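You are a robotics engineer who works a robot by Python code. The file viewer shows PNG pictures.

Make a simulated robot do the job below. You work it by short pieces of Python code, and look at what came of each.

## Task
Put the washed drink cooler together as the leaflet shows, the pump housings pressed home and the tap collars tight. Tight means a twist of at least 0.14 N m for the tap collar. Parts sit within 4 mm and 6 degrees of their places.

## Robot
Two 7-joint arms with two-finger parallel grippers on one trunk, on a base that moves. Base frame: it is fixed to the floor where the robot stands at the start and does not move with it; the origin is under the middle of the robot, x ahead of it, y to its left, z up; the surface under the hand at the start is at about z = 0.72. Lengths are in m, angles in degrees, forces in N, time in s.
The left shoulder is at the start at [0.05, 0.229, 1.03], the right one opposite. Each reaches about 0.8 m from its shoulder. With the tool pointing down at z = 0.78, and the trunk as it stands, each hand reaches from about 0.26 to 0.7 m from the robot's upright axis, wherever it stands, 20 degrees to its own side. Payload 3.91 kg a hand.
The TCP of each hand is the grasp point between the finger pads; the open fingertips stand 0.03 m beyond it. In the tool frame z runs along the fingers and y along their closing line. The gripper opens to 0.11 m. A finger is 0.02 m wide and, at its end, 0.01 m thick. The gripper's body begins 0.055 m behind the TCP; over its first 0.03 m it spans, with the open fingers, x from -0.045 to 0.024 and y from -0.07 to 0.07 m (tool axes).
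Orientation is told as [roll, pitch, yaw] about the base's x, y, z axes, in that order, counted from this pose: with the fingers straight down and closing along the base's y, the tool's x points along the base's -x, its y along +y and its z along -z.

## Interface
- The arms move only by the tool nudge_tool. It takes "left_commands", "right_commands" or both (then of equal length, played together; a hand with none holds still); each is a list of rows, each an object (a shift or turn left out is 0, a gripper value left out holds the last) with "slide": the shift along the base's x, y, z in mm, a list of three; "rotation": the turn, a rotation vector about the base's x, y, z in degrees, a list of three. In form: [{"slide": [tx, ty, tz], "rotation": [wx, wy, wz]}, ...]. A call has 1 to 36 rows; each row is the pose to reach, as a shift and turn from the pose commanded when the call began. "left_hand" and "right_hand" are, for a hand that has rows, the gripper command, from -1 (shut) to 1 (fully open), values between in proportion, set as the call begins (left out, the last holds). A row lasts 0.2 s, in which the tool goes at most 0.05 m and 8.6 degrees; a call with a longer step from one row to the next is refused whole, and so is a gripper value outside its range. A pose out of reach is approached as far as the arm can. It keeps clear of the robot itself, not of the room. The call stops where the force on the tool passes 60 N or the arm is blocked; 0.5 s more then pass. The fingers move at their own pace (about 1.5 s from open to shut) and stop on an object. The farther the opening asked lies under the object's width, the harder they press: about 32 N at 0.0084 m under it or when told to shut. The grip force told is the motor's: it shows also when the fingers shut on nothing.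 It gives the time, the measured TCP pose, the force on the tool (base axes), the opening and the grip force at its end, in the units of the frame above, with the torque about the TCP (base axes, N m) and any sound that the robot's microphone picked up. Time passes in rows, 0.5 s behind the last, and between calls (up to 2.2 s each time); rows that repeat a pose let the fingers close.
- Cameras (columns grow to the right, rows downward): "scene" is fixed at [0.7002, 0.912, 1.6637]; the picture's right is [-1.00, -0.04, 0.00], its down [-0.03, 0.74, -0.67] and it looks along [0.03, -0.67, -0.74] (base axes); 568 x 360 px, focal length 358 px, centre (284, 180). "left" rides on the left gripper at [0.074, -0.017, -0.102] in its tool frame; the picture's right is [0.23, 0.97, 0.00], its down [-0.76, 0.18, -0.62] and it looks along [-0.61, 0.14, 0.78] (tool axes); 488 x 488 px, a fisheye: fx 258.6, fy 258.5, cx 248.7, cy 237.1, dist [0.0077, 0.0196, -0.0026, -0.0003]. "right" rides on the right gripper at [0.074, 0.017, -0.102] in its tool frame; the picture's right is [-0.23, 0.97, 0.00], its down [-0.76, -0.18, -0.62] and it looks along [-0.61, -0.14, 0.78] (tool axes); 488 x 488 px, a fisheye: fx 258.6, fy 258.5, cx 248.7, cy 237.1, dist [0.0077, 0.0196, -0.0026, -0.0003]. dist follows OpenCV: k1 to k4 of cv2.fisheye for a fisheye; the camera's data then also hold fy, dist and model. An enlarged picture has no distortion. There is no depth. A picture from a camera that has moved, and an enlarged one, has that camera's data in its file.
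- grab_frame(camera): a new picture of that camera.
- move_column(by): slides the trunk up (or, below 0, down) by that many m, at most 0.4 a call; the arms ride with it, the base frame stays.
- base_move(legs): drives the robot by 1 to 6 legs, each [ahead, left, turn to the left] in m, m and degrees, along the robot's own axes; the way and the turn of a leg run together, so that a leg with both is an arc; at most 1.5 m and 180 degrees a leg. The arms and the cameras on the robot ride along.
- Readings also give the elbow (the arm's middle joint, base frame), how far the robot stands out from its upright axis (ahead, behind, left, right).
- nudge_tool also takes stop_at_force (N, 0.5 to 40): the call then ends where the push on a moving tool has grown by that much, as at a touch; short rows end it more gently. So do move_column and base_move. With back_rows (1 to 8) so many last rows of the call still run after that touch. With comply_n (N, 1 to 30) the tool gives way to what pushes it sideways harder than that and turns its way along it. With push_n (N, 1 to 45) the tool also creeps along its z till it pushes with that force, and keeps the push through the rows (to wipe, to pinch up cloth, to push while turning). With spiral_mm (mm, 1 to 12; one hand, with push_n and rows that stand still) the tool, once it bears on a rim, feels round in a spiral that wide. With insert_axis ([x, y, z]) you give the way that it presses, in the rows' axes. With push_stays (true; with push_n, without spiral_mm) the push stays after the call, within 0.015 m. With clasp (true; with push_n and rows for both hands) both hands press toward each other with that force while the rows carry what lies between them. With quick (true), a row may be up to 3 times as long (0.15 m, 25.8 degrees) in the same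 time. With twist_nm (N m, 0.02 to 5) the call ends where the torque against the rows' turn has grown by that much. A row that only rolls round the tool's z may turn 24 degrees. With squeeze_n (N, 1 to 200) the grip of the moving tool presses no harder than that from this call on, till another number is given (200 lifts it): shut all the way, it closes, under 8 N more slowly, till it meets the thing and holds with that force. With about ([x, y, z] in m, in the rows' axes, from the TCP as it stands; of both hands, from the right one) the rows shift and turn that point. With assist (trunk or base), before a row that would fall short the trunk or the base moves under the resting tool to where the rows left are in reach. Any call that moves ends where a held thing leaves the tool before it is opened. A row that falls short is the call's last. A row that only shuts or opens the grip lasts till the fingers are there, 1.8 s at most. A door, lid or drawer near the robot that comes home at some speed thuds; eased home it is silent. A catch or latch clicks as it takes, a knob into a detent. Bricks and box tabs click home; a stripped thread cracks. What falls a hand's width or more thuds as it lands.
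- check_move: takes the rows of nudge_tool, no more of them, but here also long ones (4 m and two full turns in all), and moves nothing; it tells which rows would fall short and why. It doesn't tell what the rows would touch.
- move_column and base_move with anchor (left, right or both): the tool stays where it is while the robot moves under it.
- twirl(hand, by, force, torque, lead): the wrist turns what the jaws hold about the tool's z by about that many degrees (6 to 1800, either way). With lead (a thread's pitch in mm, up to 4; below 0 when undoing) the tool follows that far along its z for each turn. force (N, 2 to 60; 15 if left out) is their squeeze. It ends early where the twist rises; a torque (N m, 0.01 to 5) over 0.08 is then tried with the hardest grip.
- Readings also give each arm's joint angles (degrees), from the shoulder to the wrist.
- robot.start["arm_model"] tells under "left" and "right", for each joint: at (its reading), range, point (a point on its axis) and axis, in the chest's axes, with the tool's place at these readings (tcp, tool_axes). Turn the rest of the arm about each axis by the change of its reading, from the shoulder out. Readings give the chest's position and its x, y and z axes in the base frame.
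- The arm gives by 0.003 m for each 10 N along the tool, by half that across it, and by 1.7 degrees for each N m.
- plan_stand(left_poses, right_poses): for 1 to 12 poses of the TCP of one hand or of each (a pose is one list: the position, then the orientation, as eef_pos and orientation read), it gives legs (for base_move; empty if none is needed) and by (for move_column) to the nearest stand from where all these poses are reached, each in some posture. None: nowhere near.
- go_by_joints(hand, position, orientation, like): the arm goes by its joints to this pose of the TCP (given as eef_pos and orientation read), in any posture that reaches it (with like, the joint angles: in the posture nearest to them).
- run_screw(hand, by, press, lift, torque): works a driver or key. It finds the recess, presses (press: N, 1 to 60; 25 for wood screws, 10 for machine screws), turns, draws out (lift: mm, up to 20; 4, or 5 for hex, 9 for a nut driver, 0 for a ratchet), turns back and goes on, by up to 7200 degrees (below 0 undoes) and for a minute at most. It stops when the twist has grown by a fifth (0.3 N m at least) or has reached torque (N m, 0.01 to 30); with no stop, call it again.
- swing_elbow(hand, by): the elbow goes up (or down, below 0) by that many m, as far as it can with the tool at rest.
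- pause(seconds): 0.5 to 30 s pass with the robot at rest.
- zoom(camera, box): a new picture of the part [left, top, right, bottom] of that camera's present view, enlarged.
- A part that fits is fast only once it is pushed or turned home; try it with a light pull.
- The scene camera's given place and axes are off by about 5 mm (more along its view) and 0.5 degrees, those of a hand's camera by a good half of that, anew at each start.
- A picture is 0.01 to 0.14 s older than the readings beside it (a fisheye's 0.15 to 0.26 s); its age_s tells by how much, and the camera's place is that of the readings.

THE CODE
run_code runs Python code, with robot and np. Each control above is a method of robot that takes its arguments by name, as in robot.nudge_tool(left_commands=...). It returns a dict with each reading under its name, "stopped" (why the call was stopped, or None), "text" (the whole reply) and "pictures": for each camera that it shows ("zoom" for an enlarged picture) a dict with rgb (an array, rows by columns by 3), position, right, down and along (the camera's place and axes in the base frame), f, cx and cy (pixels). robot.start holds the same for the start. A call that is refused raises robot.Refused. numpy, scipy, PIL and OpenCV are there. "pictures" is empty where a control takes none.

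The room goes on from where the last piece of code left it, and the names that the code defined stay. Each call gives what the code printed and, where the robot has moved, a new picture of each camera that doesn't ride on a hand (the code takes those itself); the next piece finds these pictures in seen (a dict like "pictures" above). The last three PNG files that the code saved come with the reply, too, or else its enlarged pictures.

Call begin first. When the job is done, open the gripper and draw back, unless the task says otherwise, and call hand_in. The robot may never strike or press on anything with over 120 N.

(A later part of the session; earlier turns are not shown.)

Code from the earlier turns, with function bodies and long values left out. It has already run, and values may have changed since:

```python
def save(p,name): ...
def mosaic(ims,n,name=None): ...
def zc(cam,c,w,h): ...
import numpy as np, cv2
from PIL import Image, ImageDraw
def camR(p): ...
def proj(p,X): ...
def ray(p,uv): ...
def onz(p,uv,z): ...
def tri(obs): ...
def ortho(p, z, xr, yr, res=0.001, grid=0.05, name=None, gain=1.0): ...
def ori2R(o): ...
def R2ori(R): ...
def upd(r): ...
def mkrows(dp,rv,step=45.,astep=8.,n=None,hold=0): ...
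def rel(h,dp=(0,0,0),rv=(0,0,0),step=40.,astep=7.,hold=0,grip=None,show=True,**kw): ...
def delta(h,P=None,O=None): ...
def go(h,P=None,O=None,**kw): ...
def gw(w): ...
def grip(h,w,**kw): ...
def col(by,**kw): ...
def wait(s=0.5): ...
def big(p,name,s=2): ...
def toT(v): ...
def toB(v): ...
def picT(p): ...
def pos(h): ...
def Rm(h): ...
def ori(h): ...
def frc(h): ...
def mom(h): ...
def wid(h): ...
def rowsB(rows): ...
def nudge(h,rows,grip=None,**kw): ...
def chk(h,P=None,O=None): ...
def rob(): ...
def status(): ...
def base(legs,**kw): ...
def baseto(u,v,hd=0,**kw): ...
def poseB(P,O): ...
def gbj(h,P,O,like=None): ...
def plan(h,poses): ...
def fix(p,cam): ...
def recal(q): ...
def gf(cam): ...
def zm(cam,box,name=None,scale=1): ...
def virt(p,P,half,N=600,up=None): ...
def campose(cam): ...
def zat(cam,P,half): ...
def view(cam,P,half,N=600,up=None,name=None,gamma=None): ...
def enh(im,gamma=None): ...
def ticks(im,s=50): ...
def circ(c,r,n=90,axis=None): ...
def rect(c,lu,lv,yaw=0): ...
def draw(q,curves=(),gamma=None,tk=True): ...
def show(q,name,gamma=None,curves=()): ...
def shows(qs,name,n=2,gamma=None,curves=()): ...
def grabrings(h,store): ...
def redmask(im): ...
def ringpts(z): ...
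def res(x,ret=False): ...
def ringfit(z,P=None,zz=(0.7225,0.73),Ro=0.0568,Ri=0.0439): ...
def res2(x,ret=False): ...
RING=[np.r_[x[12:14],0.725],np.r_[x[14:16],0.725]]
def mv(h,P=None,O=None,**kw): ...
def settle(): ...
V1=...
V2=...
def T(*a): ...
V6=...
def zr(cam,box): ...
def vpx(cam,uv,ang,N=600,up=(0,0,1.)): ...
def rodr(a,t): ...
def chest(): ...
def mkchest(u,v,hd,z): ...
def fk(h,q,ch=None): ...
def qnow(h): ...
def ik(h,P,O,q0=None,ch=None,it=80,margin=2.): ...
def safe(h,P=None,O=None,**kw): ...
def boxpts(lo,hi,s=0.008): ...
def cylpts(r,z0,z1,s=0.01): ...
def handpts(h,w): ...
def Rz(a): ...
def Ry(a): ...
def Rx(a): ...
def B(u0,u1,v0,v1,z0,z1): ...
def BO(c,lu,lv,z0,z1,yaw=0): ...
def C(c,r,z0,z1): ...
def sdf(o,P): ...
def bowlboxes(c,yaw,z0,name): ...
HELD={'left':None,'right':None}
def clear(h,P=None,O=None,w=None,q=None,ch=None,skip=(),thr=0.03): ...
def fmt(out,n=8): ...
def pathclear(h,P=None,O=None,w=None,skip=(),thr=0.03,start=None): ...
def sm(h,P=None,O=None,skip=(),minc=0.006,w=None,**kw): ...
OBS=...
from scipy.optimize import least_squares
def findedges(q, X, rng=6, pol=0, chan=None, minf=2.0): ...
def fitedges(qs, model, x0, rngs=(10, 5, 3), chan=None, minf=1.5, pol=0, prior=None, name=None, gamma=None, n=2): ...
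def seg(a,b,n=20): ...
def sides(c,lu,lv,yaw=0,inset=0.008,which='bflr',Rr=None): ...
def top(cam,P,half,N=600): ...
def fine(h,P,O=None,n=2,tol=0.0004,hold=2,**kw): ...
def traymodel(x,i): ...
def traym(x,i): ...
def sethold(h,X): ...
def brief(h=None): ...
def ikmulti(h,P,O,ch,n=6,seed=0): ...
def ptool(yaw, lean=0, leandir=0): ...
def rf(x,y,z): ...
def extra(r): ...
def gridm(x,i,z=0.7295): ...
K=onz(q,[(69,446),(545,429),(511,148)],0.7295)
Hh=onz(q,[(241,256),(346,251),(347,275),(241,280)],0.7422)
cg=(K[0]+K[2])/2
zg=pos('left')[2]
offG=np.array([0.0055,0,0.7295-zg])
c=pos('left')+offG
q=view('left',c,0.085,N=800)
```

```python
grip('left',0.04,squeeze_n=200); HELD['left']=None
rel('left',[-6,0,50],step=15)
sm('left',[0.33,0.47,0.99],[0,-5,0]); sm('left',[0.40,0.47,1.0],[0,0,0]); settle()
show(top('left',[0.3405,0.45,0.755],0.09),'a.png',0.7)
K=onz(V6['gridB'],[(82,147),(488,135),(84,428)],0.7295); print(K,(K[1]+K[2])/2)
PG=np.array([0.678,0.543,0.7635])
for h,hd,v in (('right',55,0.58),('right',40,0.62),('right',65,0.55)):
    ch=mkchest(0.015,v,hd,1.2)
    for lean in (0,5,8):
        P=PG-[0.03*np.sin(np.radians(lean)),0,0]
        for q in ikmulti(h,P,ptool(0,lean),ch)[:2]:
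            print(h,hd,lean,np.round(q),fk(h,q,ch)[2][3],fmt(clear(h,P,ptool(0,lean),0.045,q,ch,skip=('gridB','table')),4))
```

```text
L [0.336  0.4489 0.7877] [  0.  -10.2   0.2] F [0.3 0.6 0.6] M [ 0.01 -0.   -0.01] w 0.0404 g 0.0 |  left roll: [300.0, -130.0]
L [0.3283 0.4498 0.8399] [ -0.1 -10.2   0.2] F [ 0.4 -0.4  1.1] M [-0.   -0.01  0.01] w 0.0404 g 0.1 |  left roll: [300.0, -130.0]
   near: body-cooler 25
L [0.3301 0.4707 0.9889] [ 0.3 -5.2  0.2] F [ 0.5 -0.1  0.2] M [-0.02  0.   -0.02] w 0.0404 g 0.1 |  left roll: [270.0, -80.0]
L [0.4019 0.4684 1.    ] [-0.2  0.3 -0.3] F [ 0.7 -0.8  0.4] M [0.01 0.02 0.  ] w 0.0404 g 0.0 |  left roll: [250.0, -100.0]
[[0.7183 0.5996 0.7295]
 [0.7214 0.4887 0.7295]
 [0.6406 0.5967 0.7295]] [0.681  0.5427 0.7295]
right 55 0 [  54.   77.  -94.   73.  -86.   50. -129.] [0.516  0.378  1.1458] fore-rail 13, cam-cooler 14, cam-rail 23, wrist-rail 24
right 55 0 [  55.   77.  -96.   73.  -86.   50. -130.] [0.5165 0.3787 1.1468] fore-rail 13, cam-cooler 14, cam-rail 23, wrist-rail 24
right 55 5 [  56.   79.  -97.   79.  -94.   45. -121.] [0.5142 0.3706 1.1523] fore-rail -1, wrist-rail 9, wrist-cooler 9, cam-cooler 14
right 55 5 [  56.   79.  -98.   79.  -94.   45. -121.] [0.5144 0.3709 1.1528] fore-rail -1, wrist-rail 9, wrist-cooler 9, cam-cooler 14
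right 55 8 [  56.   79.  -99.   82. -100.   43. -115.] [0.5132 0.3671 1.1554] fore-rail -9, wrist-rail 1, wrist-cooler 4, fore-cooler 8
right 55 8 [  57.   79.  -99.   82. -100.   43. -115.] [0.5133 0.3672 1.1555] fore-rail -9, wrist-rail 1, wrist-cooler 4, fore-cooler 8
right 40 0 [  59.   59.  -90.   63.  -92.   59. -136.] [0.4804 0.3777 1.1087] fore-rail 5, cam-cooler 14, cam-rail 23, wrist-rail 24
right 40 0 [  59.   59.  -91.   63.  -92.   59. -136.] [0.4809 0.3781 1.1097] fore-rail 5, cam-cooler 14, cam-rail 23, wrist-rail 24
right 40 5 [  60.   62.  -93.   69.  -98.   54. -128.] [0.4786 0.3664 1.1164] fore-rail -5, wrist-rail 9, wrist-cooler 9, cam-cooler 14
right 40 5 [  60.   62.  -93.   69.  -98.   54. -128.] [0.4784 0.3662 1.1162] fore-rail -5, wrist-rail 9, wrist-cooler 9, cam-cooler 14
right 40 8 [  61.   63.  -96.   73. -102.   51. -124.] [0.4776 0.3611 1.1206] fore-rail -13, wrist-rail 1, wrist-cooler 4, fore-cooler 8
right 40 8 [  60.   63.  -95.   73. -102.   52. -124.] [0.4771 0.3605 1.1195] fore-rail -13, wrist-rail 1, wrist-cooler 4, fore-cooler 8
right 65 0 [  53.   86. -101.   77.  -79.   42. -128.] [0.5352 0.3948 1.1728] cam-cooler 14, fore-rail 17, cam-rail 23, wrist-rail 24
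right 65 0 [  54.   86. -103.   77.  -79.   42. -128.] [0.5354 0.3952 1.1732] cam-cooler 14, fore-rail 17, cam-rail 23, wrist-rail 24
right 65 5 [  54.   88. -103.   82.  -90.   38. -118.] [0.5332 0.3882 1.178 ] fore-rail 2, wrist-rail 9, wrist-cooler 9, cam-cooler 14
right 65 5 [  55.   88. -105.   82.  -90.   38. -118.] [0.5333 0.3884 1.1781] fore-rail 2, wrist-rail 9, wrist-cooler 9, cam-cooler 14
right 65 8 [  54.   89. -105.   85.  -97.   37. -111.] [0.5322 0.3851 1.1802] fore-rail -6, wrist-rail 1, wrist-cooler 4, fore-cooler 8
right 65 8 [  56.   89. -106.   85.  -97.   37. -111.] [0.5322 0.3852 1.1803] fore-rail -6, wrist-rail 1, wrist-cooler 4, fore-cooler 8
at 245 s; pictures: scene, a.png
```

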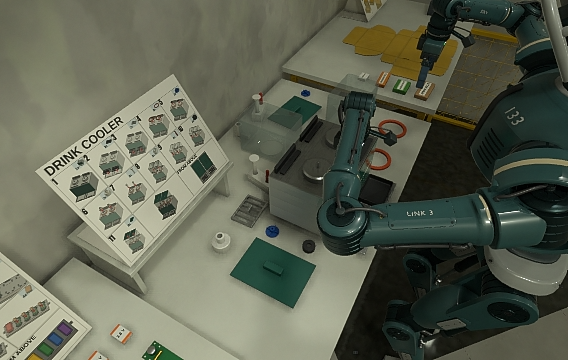

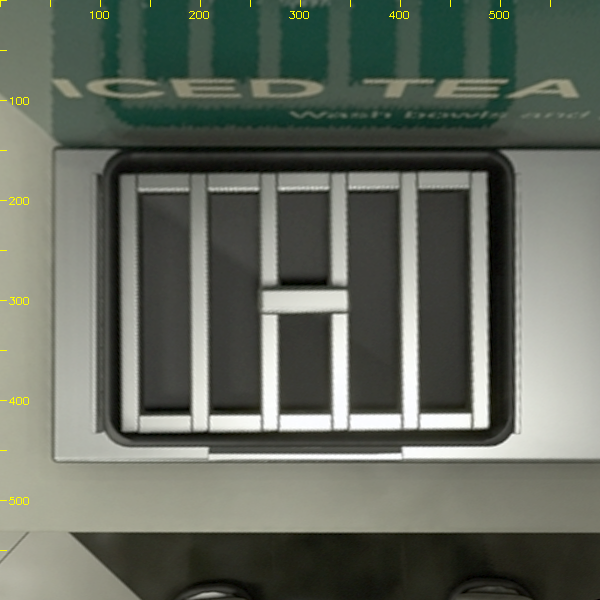

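```python
OBS['gridB']=BO([0.681,0.5427],0.078,0.111,0.72,0.73,2); OBS['gridBh']=BO([0.681,0.5427],0.008,0.026,0.72,0.742,2)
PG=np.array([0.681,0.5427,0.7635])
for hd,v in ((-45,0.55),(-30,0.52)):
    ch=mkchest(0.01,v,hd,1.2)
    for lean in (0,10,15):
        O=Rz(2)@ptool(-90,lean,-90); P=PG+[0,0.03*np.sin(np.radians(lean)),0]
        for q in ikmulti('left',P,O,ch)[:1]:
            print(hd,lean,np.round(q),fk('left',q,ch)[2][3],fmt(clear('left',P,O,0.026,q,ch,skip=('gridB','table')),5))
sm('left',[0.36,0.62,1.08],[0,0,-20],grip=gw(0.028))
baseto(0.005,0.55,-45); status()
```

```text
-45 0 [ 57.  55. -84.  59.  85. -62. -38.] [0.4948 0.7311 1.0958] body-easel1 11, body-cooler 13, fore-rail 23, body-easel3 24, wrist-cooler 28
-45 10 [ 54.  60. -82.  62.  93. -53. -45.] [0.4893 0.7595 1.0998] body-easel1 12, body-cooler 13, body-easel3 23
-45 15 [ 52.  62. -81.  63.  99. -49. -50.] [0.4859 0.7712 1.1006] body-easel1 12, body-cooler 16, body-easel3 24
-30 0 [ 62.  31. -83.  39.  81. -67. -50.] [0.4516 0.6955 1.0737] body-easel1 11, body-cooler 13, fore-rail 19, body-easel3 24, wrist-cooler 28
-30 10 [ 59.  37. -80.  44.  88. -61. -55.] [0.4483 0.7298 1.0717] body-easel1 12, body-cooler 13, body-easel3 23
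-30 15 [ 58.  39. -78.  45.  92. -58. -59.] [0.4452 0.7432 1.0696] body-easel1 12, body-cooler 16, body-easel3 24
L [0.3597 0.6202 1.0792] [  0.    0.2 -20.1] F [-1.3 -0.6 -0.1] M [-0.01  0.    0.03] w 0.0284 g 0.0 |  left roll: [220.0, -120.0]
robot [  0.0032   0.5509 -44.8   ] None []
L [0.4141 0.4443 1.08  ] [  0.1   0.2 -65.7] F [-0.1 -0.3  0.2] M [ 0.04 -0.   -0.01] w 0.0284 g 0.1 |  
R [-0.0022  0.0905  1.1005] [  0.    0.  -46.1] F [ 0.1  0.  -0.9] M [-0.   -0.04  0.  ] w 0.1044 g 0.1 |  
robot [  0.0032   0.5509 -44.8   ] chest z 1.2136 travel [-0.433, 0.07] t 250.0
left q [79.6, 55.5, -66.3, 124.1, 93.7, -106.0, 47.1] elbow [0.5096 0.7183 1.1876]
right q [78.7, 81.8, -61.0, 129.3, -79.8, 104.6, -130.5] elbow [-0.2926  0.092   1.2097]
at 250 s; pictures: scene
```

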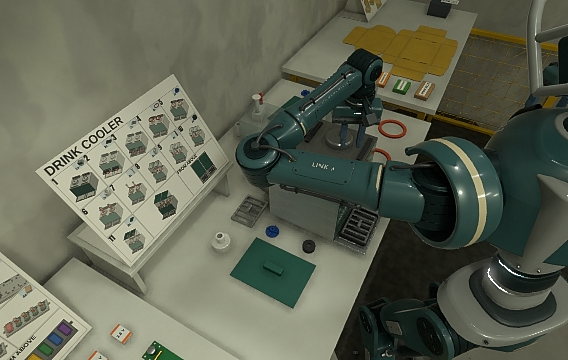

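```python
OG=Rz(2)@ptool(-90,10,-90)
sm('left',[0.66,0.56,1.02],OG)
sm('left',[0.675,0.55,0.92],OG,step=20,hold=3); settle()
q=view('left',[0.681,0.5427,0.73],0.08); F=campose('left')
cur=sides([0.681,0.5427,0.7295],0.0775,0.111,2,0)+[seg([0.755,0.5,0.87],[0.755,0.7,0.87]),seg([0.612,0.528,0.72],[0.612,0.528,0.91]),seg([0.612,0.3,0.91],[0.612,0.528,0.91])]
show(q,'a.png',0.8,cur); Image.fromarray(draw(F,cur)).resize((976,976)).save('b.png'); status()
```

```text
L [0.6599 0.5614 1.0181] [  0. -10. -88.] F [-0.6  0.7 -0.6] M [ 0.01 -0.    0.03] w 0.0284 g 0.1 |  left roll: [140.0, -200.0]
L [0.675  0.5487 0.9218] [  0.   -9.9 -87.9] F [0.1 0.  0.1] M [ 0.    0.01 -0.01] w 0.0284 g 0.1 |  left roll: [130.0, -200.0]
L [0.6749 0.5485 0.9222] [ -0.  -10.  -87.9] F [ 0.1 -0.6  0. ] M [0.01 0.   0.04] w 0.0284 g 0.0 |  
R [-0.0036  0.0903  1.0997] [ -0.   -0.1 -45.9] F [-0.4 -0.4  0. ] M [-0.01 -0.    0.02] w 0.1044 g 0.0 |  
robot [  0.0032   0.5509 -44.8   ] chest z 1.2131 travel [-0.433, 0.07] t 254.1
left q [60.5, 71.0, -69.8, 79.9, 88.1, -72.5, -36.5] elbow [0.4828 0.8027 1.1612]
right q [78.7, 81.7, -61.0, 129.2, -79.8, 104.8, -130.4] elbow [-0.2918  0.0923  1.2075]
at 254 s; pictures: scene, a.png, b.png
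```

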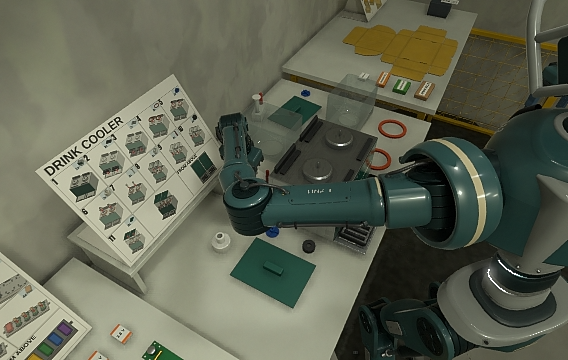

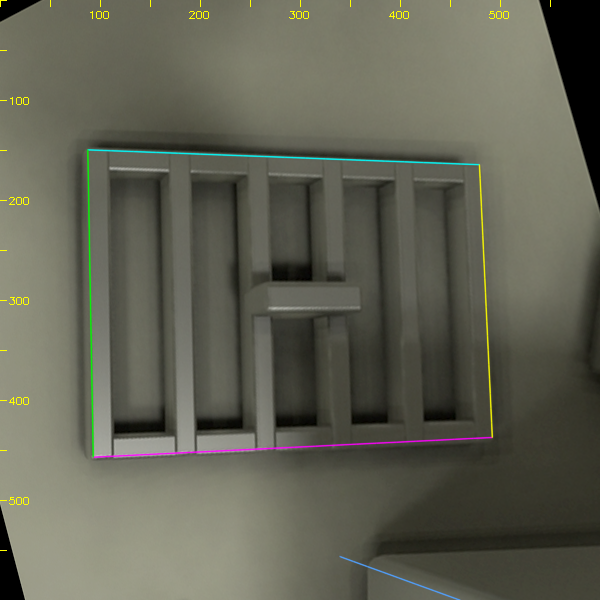

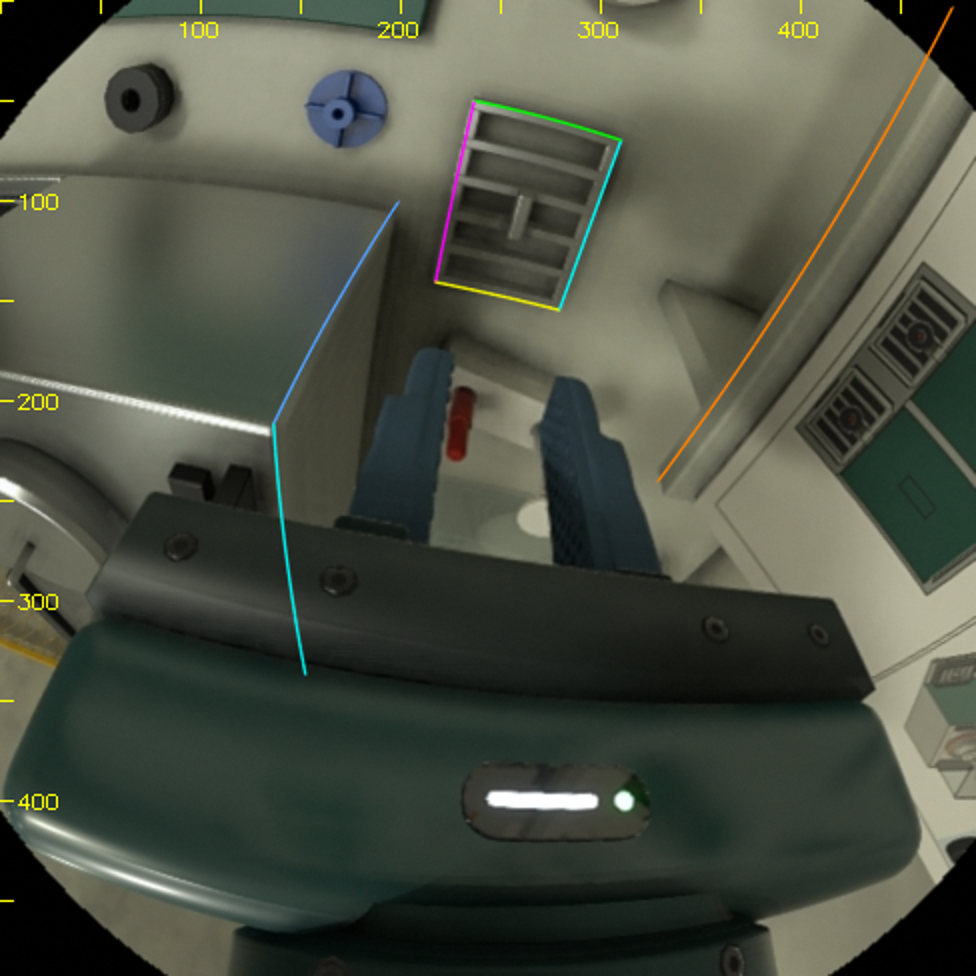

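```python
sm('left',[0.681,0.548,0.80],OG,step=15,hold=2,skip=('gridB',),stop_at_force=8)
sm('left',[0.681,0.548,0.7640],OG,step=6,hold=2,skip=('gridB',),stop_at_force=5)
grip('left',0,squeeze_n=25); zg=pos('left')[2]; OBS.pop('gridB'); OBS.pop('gridBh')
print(wid('left'))
if 0.004<wid('left')<0.012:
    sethold('left',np.array([0.681,0.5427,0.7295])+boxpts([-0.039,-0.0555,-0.008],[0.039,0.0555,0])@Rz(2).T)
    rel('left',[0,0,40],step=10,hold=1)
    sm('left',[0.678,0.61,0.86],OG,step=15)
    O2=ptool(-90,10,-90)
    sm('left',[0.55,0.66,0.88],O2,step=25)
    sm('left',[0.335,0.67,0.80],O2,step=25)
    rel('left',[0,0,-42],step=2,stop_at_force=3); print(pos('left')[2]-zg)
```

```text
near: body-cooler 10, body-easel1 12, body-rail 14, body-easel3 22
L [0.6813 0.5495 0.7982] [ -0.  -10.  -87.9] F [-0.5  0.8  0.4] M [-0.02 -0.03 -0.02] w 0.0284 g 0.1 |  left roll: [120.0, -210.0]
   near: fing-table 11, body-easel1 11, body-cooler 13, body-easel3 22
L [0.6807 0.5472 0.7646] [ -0.  -10.  -87.9] F [ 0.1  0.4 -0.1] M [0.   0.   0.01] w 0.0284 g 0.1 |  left roll: [120.0, -220.0]
L [0.6809 0.5471 0.7647] [  0.1 -10.  -88.3] F [ 0.7 -0.9  0.6] M [ 0.    0.01 -0.01] w 0.007 g 24.6 |  left roll: [120.0, -220.0]
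0.007
L [0.6819 0.5471 0.8051] [  0.1  -9.9 -88.3] F [ 0.2 -0.1 -0.9] M [ 0.02  0.02 -0.02] w 0.007 g 25.6 |  left roll: [120.0, -210.0]
   near: body-easel1 11, body-cooler 18, body-easel3 22, held-houL 27
L [0.6786 0.6092 0.8601] [ -0.1 -10.1 -87.9] F [-0.7  0.1 -0.5] M [ 0.    0.01 -0.02] w 0.007 g 25.2 |  left roll: [120.0, -210.0]
L [0.5481 0.6593 0.88  ] [  0.1 -10.2 -89.7] F [-0.3  1.2 -1.2] M [-0.01  0.   -0.03] w 0.007 g 24.8 |  left roll: [140.0, -200.0]
L [0.3362 0.6701 0.8007] [  0.   -9.8 -90.1] F [ 0.1  0.8 -0.3] M [ 0.   -0.01  0.02] w 0.007 g 25.3 |  left roll: [200.0, -140.0]
L [0.3363 0.6709 0.7642] [  0.   -9.9 -90.2] F [-0.1  0.4 -0.5] M [-0.04 -0.01 -0.02] w 0.007 g 24.8 | STOP stopped in row 19 (left hand): touch left roll: [210.0, -140.0]
-0.000500000000000056
at 274 s; pictures: scene
```

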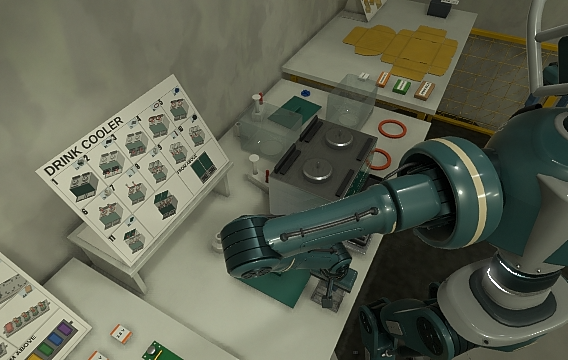

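```python
grip('left',0.03,squeeze_n=200); HELD['left']=None
rel('left',[0,0,60],step=20)
OBS['gridB']=BO([0.336,0.665],0.078,0.111,0.72,0.73,0); OBS['gridBh']=BO([0.336,0.665],0.008,0.026,0.72,0.742,0)
sm('left',[0.40,0.62,1.06],[0,0,-45],grip=gw(0.045))
baseto(-0.005,0.40,-45); baseto(-0.005,0.40,0)
sm('left',[0.33,0.665,0.95],[0,-5,0])
sm('left',[0.330,0.665,0.83],[0,-10,0],step=25,hold=3); settle()
q=view('left',[0.336,0.665,0.73],0.075); show(q,'a.png',0.7,sides([0.336,0.6655,0.7295],0.0775,0.111,0,0))
```

```text
L [0.3363 0.671  0.7642] [  0.   -9.9 -90.2] F [-0.  -0.1  0. ] M [-0.   -0.01 -0.03] w 0.0303 g 0.1 |  left roll: [210.0, -140.0]
L [0.3348 0.6716 0.8254] [  0.   -9.8 -90.2] F [ 0.2 -0.2  0.1] M [0.01 0.02 0.03] w 0.0303 g 0.1 |  left roll: [200.0, -150.0]
Traceback (most recent call last):
  File "code52", line 4, in <module>
    sm('left',[0.40,0.62,1.06],[0,0,-45],grip=gw(0.045))
    ~~^^^^^^^^^^^^^^^^^^^^^^^^^^^^^^^^^^^^^^^^^^^^^^^^^^
RuntimeError: left hand would fall short: row 1, 2, 3, 4, 5, 6, 7 (row 1: joint 4 at its end (1 is at the shoulder); short by 0.01 m and 2.0 degrees; the last pose is in reach with the trunk moved by -0.1 m; with assist the robot looks for a place from which the rows are in reach)
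at 276 s; pictures: scene
```

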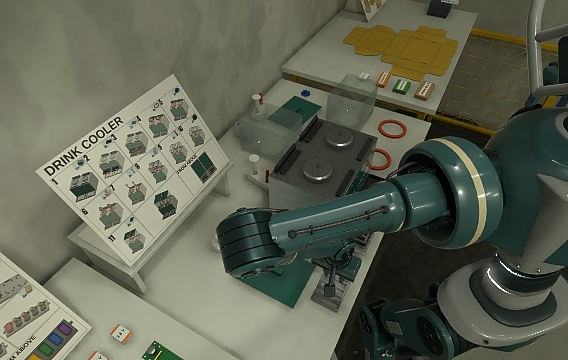

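```python
sm('left',[0.48,0.67,0.90],[0,0,-70],grip=gw(0.045))
sm('left',[0.50,0.60,1.05],[0,0,-45])
baseto(-0.005,0.40,-45); baseto(-0.005,0.40,0); status()
sm('left',[0.33,0.665,0.95],[0,-5,0])
sm('left',[0.330,0.665,0.83],[0,-10,0],step=25,hold=3); settle()
q=view('left',[0.336,0.665,0.73],0.075); show(q,'a.png',0.7,sides([0.336,0.6655,0.7295],0.0775,0.111,0,0))
```

```text
L [0.4811 0.6689 0.901 ] [ -0.2   0.1 -69.9] F [-0.7  0.  -0.6] M [-0.   -0.01 -0.03] w 0.0454 g 0.1 |  left roll: [180.0, -160.0]
L [0.501  0.6005 1.0497] [  0.1  -0.1 -45.3] F [ 0.   0.4 -0.9] M [0.04 0.03 0.  ] w 0.0454 g 0.1 |  left roll: [200.0, -130.0]
robot [ -0.007    0.4037 -45.    ] None []
robot [-0.0003  0.3939 -0.1   ] None []
L [0.3142 0.7828 1.0484] [ 0.2 -0.3 -0.8] F [-0.  -0.7  0.2] M [-0.01 -0.03  0.  ] w 0.0454 g 0.0 |  
R [0.316  0.0661 1.1002] [ 0.   0.  -1.1] F [-0.1 -0.2 -0.9] M [-0.04  0.01  0.01] w 0.1044 g 0.1 |  
robot [-0.0003  0.3939 -0.1   ] chest z 1.2141 travel [-0.434, 0.069] t 283.7
left q [52.8, 92.9, -48.7, 126.7, 93.6, -92.1, 34.0] elbow [0.0549 0.9364 1.2225]
right q [78.6, 81.7, -61.1, 129.2, -79.9, 104.6, -130.4] elbow [ 0.108  -0.1402  1.213 ]
L [0.33   0.6633 0.95  ] [-0.1 -5.  -0.2] F [-0.7  0.2 -0.5] M [-0.   -0.02  0.01] w 0.0454 g 0.0 |  left roll: [230.0, -110.0]
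L [0.3307 0.6653 0.83  ] [ -0.  -10.1   0.4] F [ 0.  -0.1 -0.5] M [ 0.01 -0.02  0.01] w 0.0454 g 0.0 |  left roll: [240.0, -180.0]
at 287 s; pictures: scene, a.png
```

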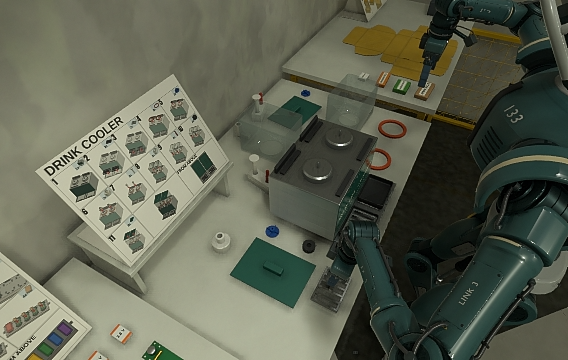

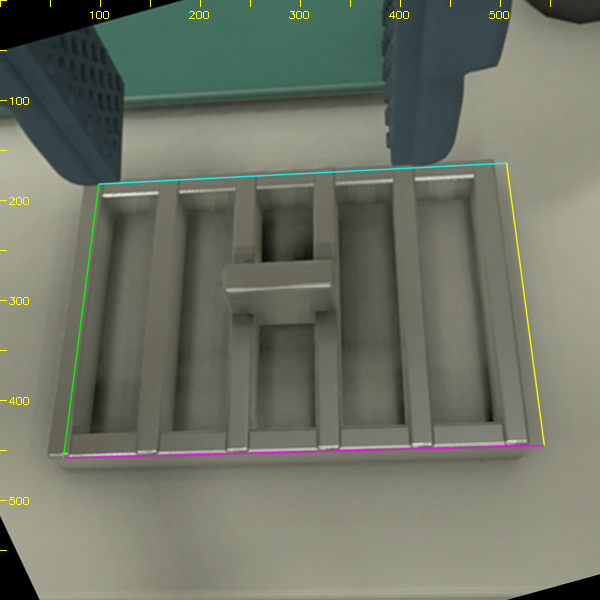

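```python
K=onz(q,[(49,456),(528,441),(493,160)],0.7295); cg=(K[0]+K[2])/2; print(cg)
mv('left',[cg[0]-0.0052,cg[1],0.778],[0,-10,0.2],step=12,hold=3)
mv('left',[cg[0]-0.0052,cg[1],0.7642],[0,-10,0.2],step=4,hold=3,stop_at_force=5)
grip('left',0,squeeze_n=25); zg=pos('left')[2]; OBS.pop('gridB'); OBS.pop('gridBh')
offG=np.array([cg[0]-pos('left')[0],0,0.7295-zg]); print(offG)
sethold('left',pos('left')+offG+boxpts([-0.039,-0.0555,-0.008],[0.039,0.0555,0]))
rel('left',[0,0,70],step=12,hold=1)
sm('left',[0.328,0.2888,0.832],[0,-10,0],step=25,hold=3)
sm('left',[0.341-offG[0],0.2888,0.811],[0,-10,0],step=6,hold=3,minc=0.003); settle()
c=pos('left')+offG
q=view('left',c-[0,0,0.01],0.085,N=800); show(q,'a.png',0.6,sides(c,0.0775,0.111,0,0)+sides([0.341,0.2888,0.7605],0.0875,0.121)); brief('left')
```

```text
[0.3368 0.6689 0.7295]
L [0.3306 0.669  0.7773] [  0.  -10.    0.4] F [-0.2  0.7  0.5] M [ 0.02 -0.01 -0.05] w 0.0454 g 0.1 |  left roll: [260.0, -180.0]
L [0.3319 0.669  0.764 ] [ -0.1 -10.1  -0.1] F [-0.1  0.6  0.5] M [0.01 0.03 0.01] w 0.0454 g 0.1 |  left roll: [260.0, -180.0]
L [0.3319 0.669  0.7641] [ -0.1 -10.1  -0.1] F [ 0.3  0.3 -0.3] M [-0.02  0.    0.01] w 0.0262 g 25.6 |  left roll: [260.0, -180.0]
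[ 0.0048  0.     -0.0346]
L [0.3314 0.6692 0.8349] [ -0.1 -10.   -0.1] F [-0.4 -0.4 -0.1] M [-0.   -0.02 -0.02] w 0.0262 g 25.4 |  left roll: [240.0, -180.0]
   near: held-cooler 15, body-cooler 24, held-trayR 28, held-trayL 29
L [0.3281 0.2886 0.8316] [ -0.1 -10.1  -0.1] F [-0.6  1.  -0.7] M [-0.01  0.   -0.03] w 0.0262 g 25.1 |  left roll: [280.0, -70.0]
   near: held-trayR 7, held-cooler 9, body-cooler 18, fing-trayR 19, held-shelf 29
L [0.3366 0.2898 0.8112] [ 0.3 -9.8  0. ] F [ 0.4  0.1 -1. ] M [-0.   -0.02 -0.02] w 0.0262 g 24.8 |  left roll: [280.0, -70.0]
L [0.3368 0.2899 0.8114] [ 0.3 -9.8  0. ] F [-0.2  0.8 -0.4] M [ 0.04 -0.    0.01] w 0.0262 g 24.5 |
at 299 s; pictures: scene, a.png
```

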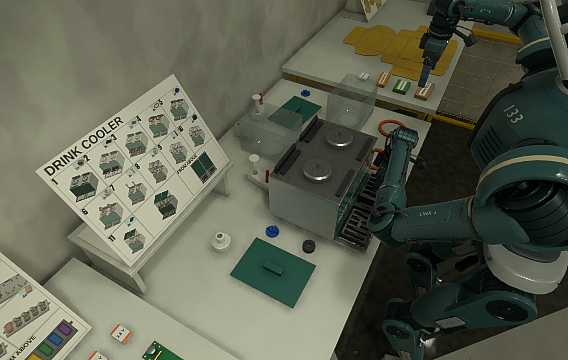

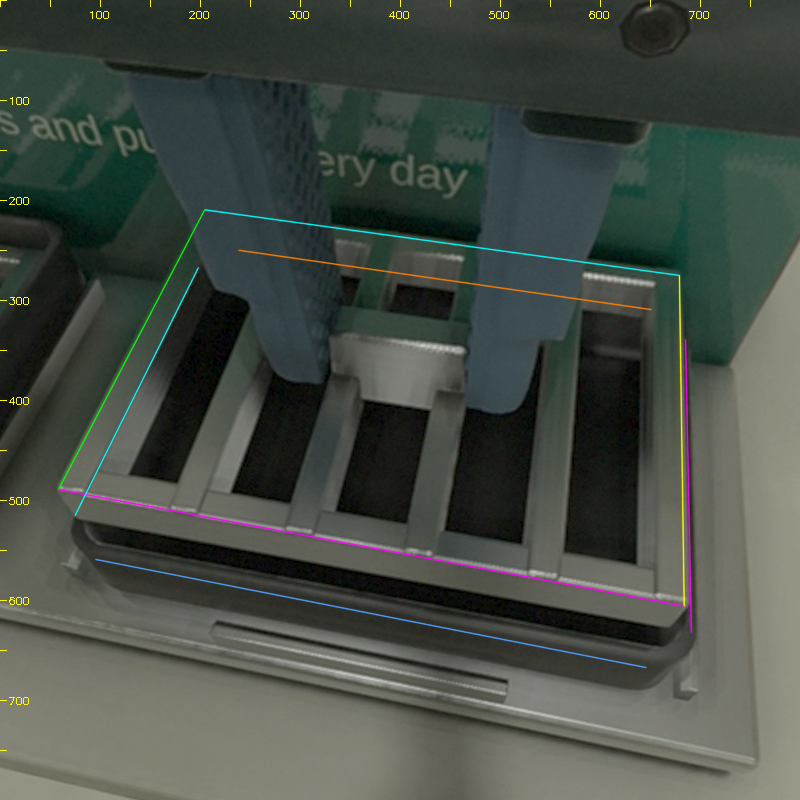

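```python
rel('left',[0,-0.5,-30],step=2,stop_at_force=4); dz=pos('left')[2]-zg; print(dz)
if dz<0.026:
    grip('left',0.04,squeeze_n=200); HELD['left']=None
    rel('left',[-6,0,50],step=15)
    sm('left',[0.33,0.32,0.99],[0,-5,0]); sm('left',[0.40,0.31,1.0],[0,0,0]); settle()
    show(top('left',[0.3405,0.2888,0.755],0.09),'a.png',0.7)
    sm('left',[0.52,0.40,1.06],[0,0,0],grip=1); settle()
    D1={'L':view('left',[0.494,0.45,0.93],0.065),'R':view('left',[0.494,0.289,0.93],0.065)}
    shows(D1.values(),'b.png',gamma=0.8)
```

```text
L [0.3379 0.2881 0.7885] [  0.  -10.1   0.1] F [0.4 0.3 0.5] M [-0.01  0.    0.  ] w 0.0262 g 25.2 | STOP stopped in row 14 (left hand): touch left roll: [280.0, -60.0]
0.024399999999999977
L [0.3379 0.288  0.7883] [ 0.5 -9.8  0.2] F [ 0.2 -0.2  0.3] M [-0.    0.03  0.01] w 0.0402 g 0.2 |  left roll: [280.0, -60.0]
L [0.3312 0.2894 0.8378] [ 0.4 -9.8  0.2] F [-0.3  0.1 -0.4] M [0.   0.02 0.04] w 0.0402 g 0.0 |  left roll: [280.0, -70.0]
   near: body-cooler 22
L [0.3291 0.3206 0.9904] [-0.1 -5.1  0. ] F [-0.3  0.4  0.5] M [ 0.01 -0.    0.02] w 0.0402 g 0.0 |  left roll: [270.0, -80.0]
L [0.4021 0.3102 1.0005] [-0.1  0.1  0.1] F [0.1 0.5 0.5] M [ 0.   -0.01  0.  ] w 0.0402 g 0.1 |  left roll: [250.0, -90.0]
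L [0.5184 0.3999 1.0593] [-0.3  0.3  0.1] F [-0.1  0.3  0.7] M [-0.    0.01  0.01] w 0.1097 g 0.1 |  left roll: [230.0, -110.0]
at 309 s; pictures: scene, a.png, b.png
```

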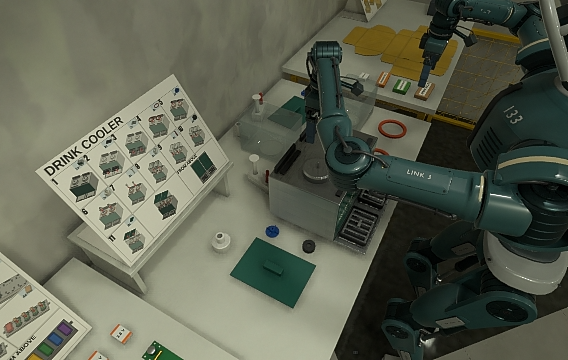

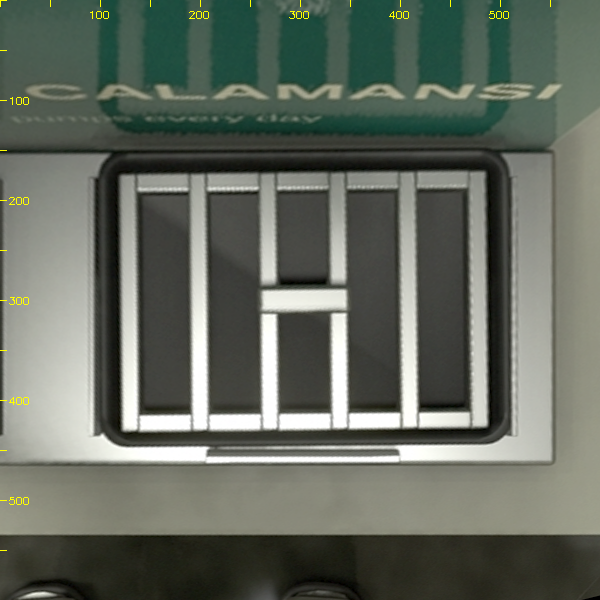

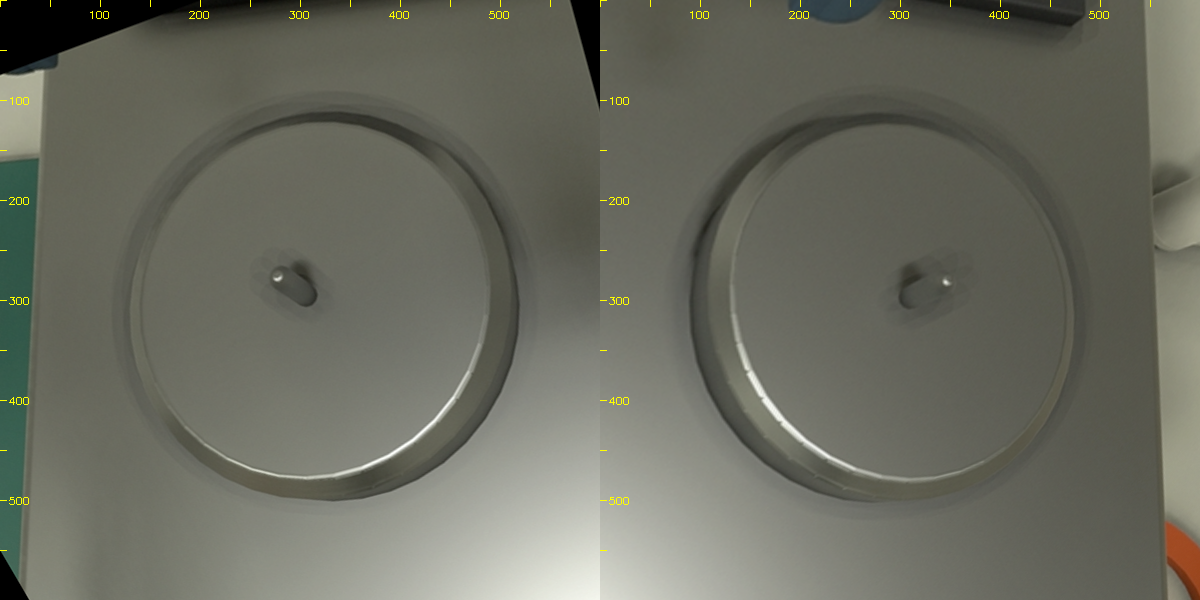

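```python
def arc(c,r,a0,a1,n=40):
    t=np.radians(np.linspace(a0,a1,n)); return np.asarray(c,float)+r*np.stack([np.cos(t),np.sin(t),0*t],1)
def facing(q,c,half):
    d=q['position']-np.asarray(c); a=np.degrees(np.arctan2(d[1],d[0])); return a-half,a+half
for nm,qs,v0 in (('a.png',[D1['L'],V1['drumL'],V2['drumL']],0.45),('b.png',[D1['R'],V1['drumR'],V2['drumR']],0.2888)):
    def dm(x,i):
        c=x[:2]; a=facing(qs[i],[c[0],c[1],0],80)
        return [arc([c[0],c[1],x[2]],x[3],*((0,360) if i==0 else (a[0]-20,a[1]+20))),arc([c[0],c[1],x[4]],x[5],*a),arc([c[0],c[1],x[6]],x[5],*a)]
    x=fitedges(qs,dm,[0.494,v0,0.933,0.0387,0.928,0.0428,0.911],rngs=(8,5,3),name=nm,gamma=0.8,minf=0.7,n=3)
sm('left',rf(0.33,0.27,1.10),[0,0,0])
baseto(-0.005,0.32,0)
```

```text
fit [0.4955 0.4485 0.9325 0.0398 0.928  0.0439 0.9125] n 278 med px 0.81
fit [0.4939 0.2885 0.9333 0.0389 0.9296 0.0427 0.9128] n 292 med px 0.70
L [0.3305 0.6626 1.1005] [ 0.1  0.1 -0. ] F [-0.   0.3  0. ] M [ 0.    0.01 -0.02] w 0.1097 g 0.0 |  left roll: [230.0, -110.0]
robot [-0.0084  0.3229  0.1   ] None []
at 313 s; pictures: scene, a.png, b.png
```

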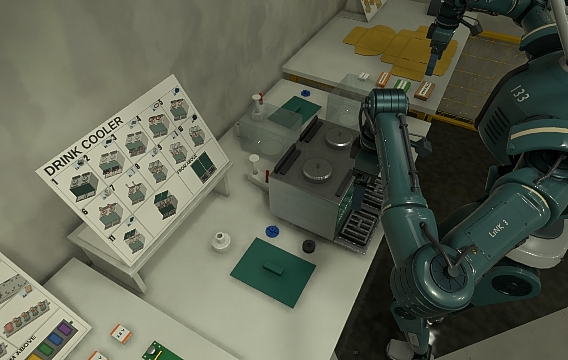

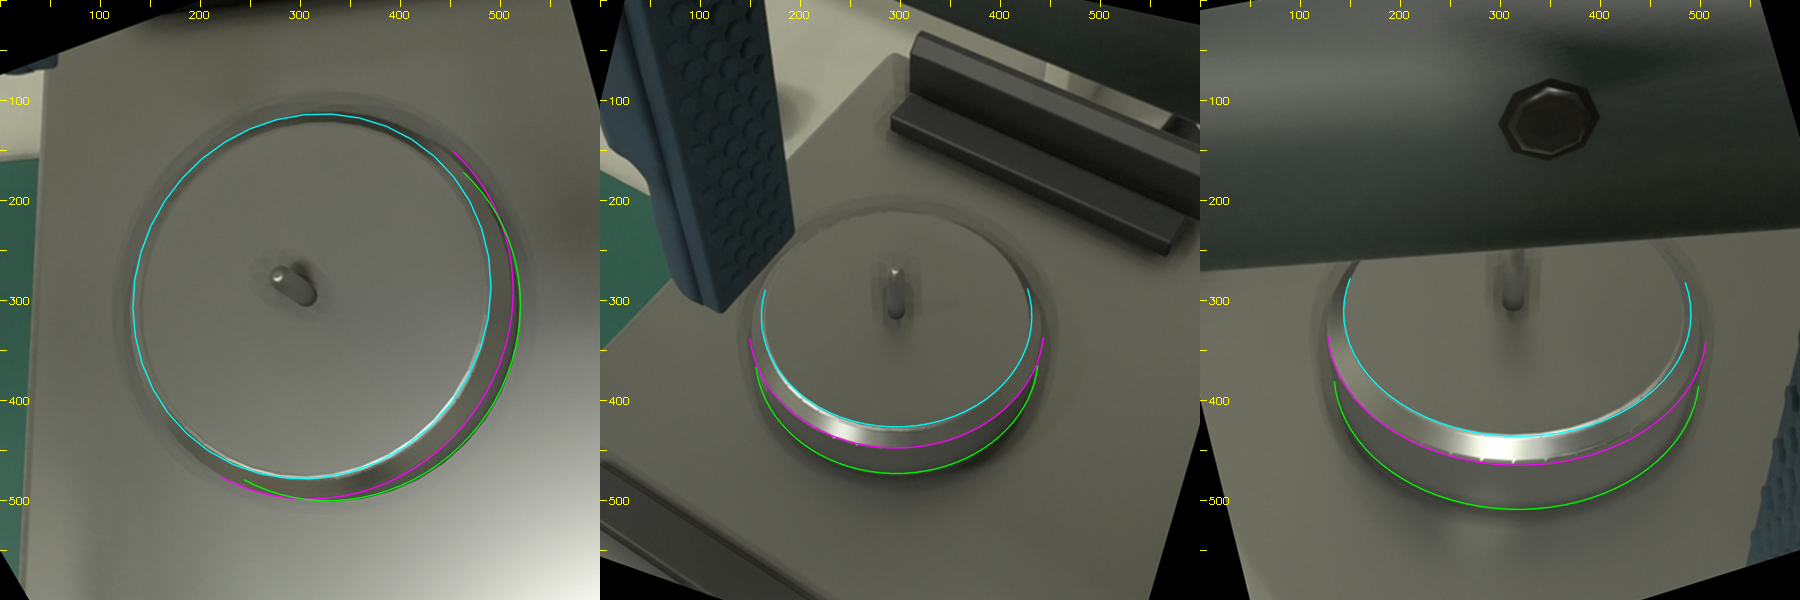

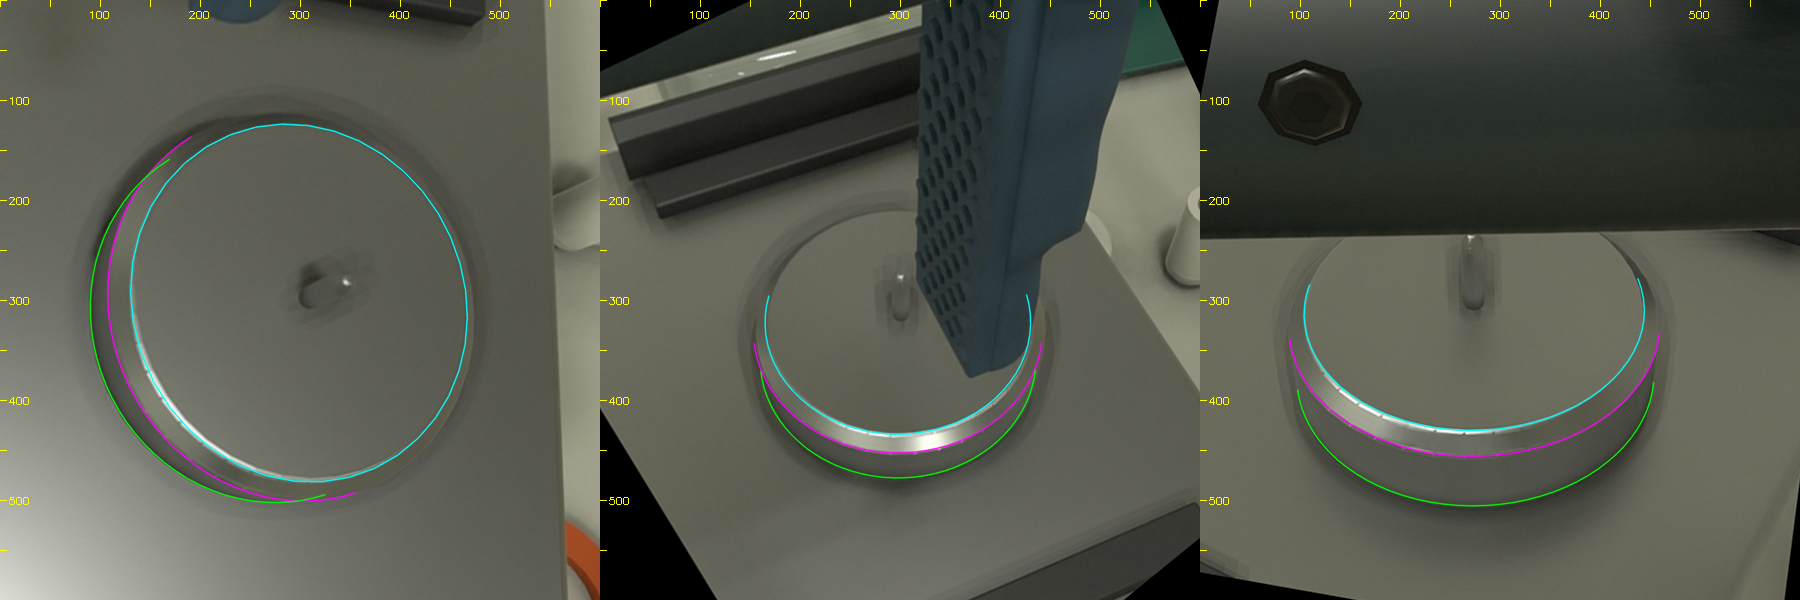

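```python
DR=np.array([0.494,0.2887,0.933]); DL=np.array([0.4945,0.449,0.933])
def findring(h,c,z=(0.7215,0.7287)):
    zz=zat(h,c,0.075); P=ringpts(zz); Q=[onz(zz,P+0.5,t)[:,:2] for t in z]
    def f(x):
        r=np.array([np.linalg.norm(q-x[:2],axis=1) for q in Q]); outer=r.mean(0)>0.0503*x[2]
        return np.where(outer,r.min(0)-0.0568*x[2],r.max(0)-0.0439*x[2])*1000
    t=least_squares(f,np.r_[c[:2],1.],loss='cauchy',f_scale=0.3,x_scale=[1e-3,1e-3,1e-2])
    print('ring',t.x,np.median(np.abs(t.fun))); return t.x
sm('right',[0.3955,0.0587,0.95],[0,0,0],grip=gw(0.03))
sm('right',[0.3955,0.0587,0.785],[0,0,0],step=25,hold=3); settle()
x=findring('right',RING[0])
mv('right',[x[0],x[1]-0.0501,0.760],[0,0,0],step=8,hold=2)
rel('right',[0,0,-12],step=1.5,stop_at_force=3); settle(); brief('right')
show(view('right',pos('right')+[0,0.02,-0.03],0.06),'a.png')
```

```text
R [0.396  0.0603 0.9502] [ 0.1  0.  -0.1] F [ 0.3 -0.6  0.5] M [-0.03  0.02  0.  ] w 0.03 g 0.0 |  right roll: [300.0, -40.0]
   near: fing-ring0 26
R [0.3937 0.0579 0.7854] [ 0.1  0.  -0.1] F [-0.1 -0.8  0.3] M [-0.    0.05  0.03] w 0.03 g 0.0 |  right roll: [340.0, -40.0]
ring [0.396 0.11  0.998] 0.07245369626975029
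R [0.3971 0.0587 0.7593] [ 0.1  0.  -0.1] F [ 0.1  0.9 -0.5] M [-0.01  0.    0.02] w 0.03 g 0.0 |  right roll: [340.0, -40.0]
R [0.3968 0.0598 0.7496] [ 0.1  0.  -0.1] F [-0.5  0.2  1. ] M [-0.03  0.01 -0.02] w 0.03 g 0.1 | STOP stopped in row 8 (right hand): touch right roll: [340.0, -40.0]
R [0.397  0.0596 0.7496] [ 0.1  0.  -0.1] F [-0.2 -0.2 -0.3] M [-0.    0.03  0.01] w 0.03 g 0.1 |
at 321 s; pictures: scene, a.png
```

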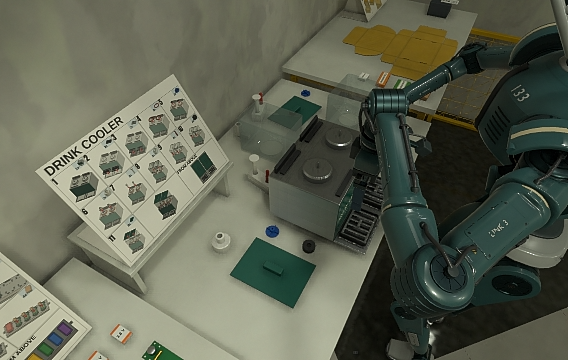

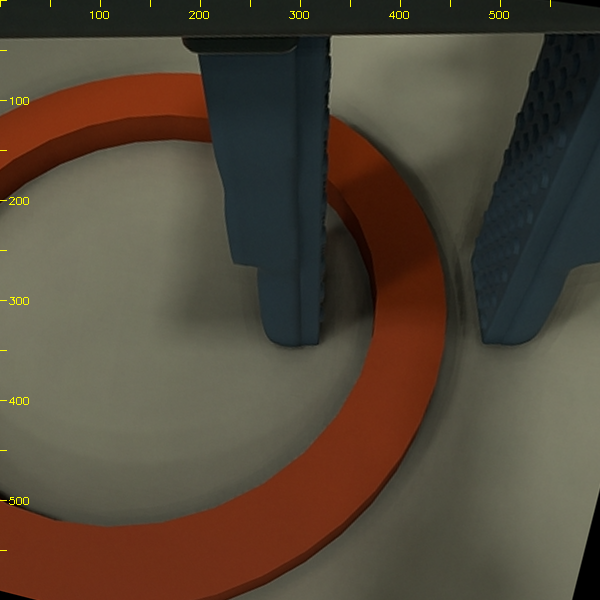

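```python
rel('right',[0,0,1.2],hold=1)
grip('right',0,squeeze_n=25); zg=pos('right')[2]; OBS.pop('ring0')
offR=np.array([0,0.0500,0.7215-zg])
sethold('right',pos('right')+offR+cylpts(0.057,0,0.0073))
rel('right',[0,0,50],step=10,hold=2); settle()
c=pos('right')+offR
q=view('right',c,0.075); show(q,'a.png',None,[circ(c+[0,0,0.0073],0.0568),circ(c+[0,0,0.0073],0.0439),circ(c,0.0439)])
```

```text
R [0.3967 0.0599 0.7513] [ 0.1  0.  -0.1] F [-0.1  0.2 -0.4] M [ 0.02  0.03 -0.01] w 0.03 g 0.0 |  right roll: [340.0, -40.0]
R [0.3967 0.0598 0.7516] [0.1 0.2 0.4] F [ 1.3 -0.5 -0.1] M [-0.01  0.03  0.01] w 0.0121 g 23.9 |  right roll: [340.0, -40.0]
R [0.397  0.0599 0.8005] [0.1 0.2 0.4] F [-0.4 -0.3 -0.3] M [0.   0.01 0.04] w 0.012 g 24.3 |  right roll: [340.0, -40.0]
at 325 s; pictures: scene, a.png
```

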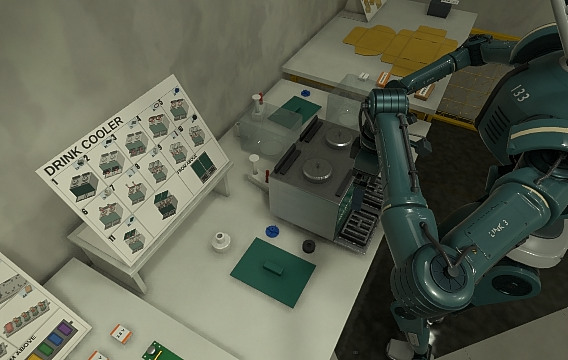

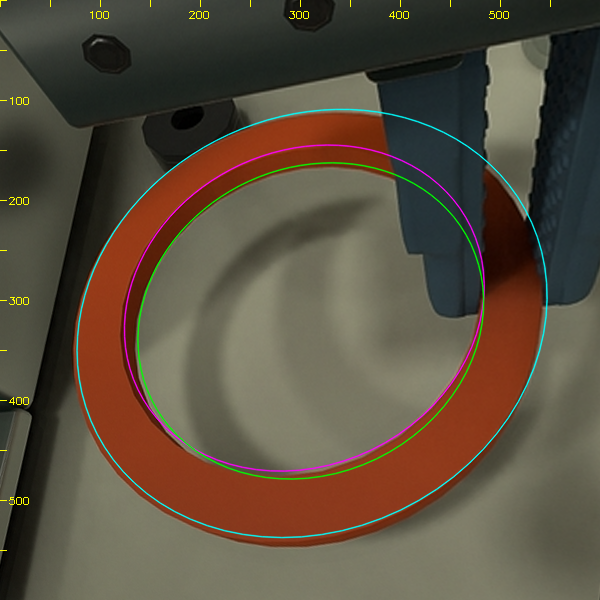

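```python
def heldring(h):
    c=pos(h)+offR; x=findring(h,c,(c[2],c[2]+0.0073)); return np.array([x[0],x[1],c[2]])
cr=heldring('right'); offR=cr-pos('right'); print(offR)
def finddrum(h,c,name=None,half=0.075,extra=()):
    q=view(h,c,half)
    a=facing(q,c,70)
    def dm(x,i): return [arc([x[0],x[1],0.933],0.0389,0,360,80),arc([x[0],x[1],0.9293],0.0428,*a)]
    x=fitedges([q],dm,c[:2],rngs=(10,5,3),minf=0.7)
    if name: show(q,name,0.8,dm(x,0)+list(extra))
    return np.array([x[0],x[1],0.933])
sm('right',[0.397,0.06,1.01],[0,0,0],step=30)
sm('right',DR-offR+[0,0,0.045],[0,0,0],step=25,hold=3); settle()
d=finddrum('right',DR,'a.png')
sm('right',d-offR+[0,0,0.005],[0,0,0],step=8,hold=3,skip=('drum','spin')); settle()
cr=heldring('right'); d=finddrum('right',d,'b.png',extra=[circ(cr,0.0439)]); print(d-cr)
```

```text
ring [0.3964 0.111  0.9988] 0.1036450425348015
[-0.0007  0.0511 -0.0301]
R [0.3962 0.0602 1.0115] [ 0.1 -0.1 -0.1] F [-0.3  0.1 -0.8] M [0.01 0.04 0.  ] w 0.012 g 23.9 |  right roll: [300.0, -40.0]
   near: held-spinR 22
R [0.4947 0.2392 1.0087] [-0.4 -0.2 -0.1] F [0.3 0.1 0.3] M [-0.03  0.01  0.  ] w 0.012 g 23.6 |  right roll: [290.0, -50.0]
fit [0.4944 0.2879] n 47 med px 0.29
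   near: held-cooler 26, fing-cooler 26
R [0.4958 0.2367 0.9665] [ 0.1  0.  -0.1] F [0.4 0.4 0.3] M [0.02 0.03 0.02] w 0.012 g 23.8 |  right roll: [300.0, -50.0]
ring [0.4952 0.2863 1.0015] 0.10788348101506764
fit [0.4935 0.2882] n 81 med px 0.64
[-0.0017  0.0019 -0.0035]
at 333 s; pictures: scene, a.png, b.png
```

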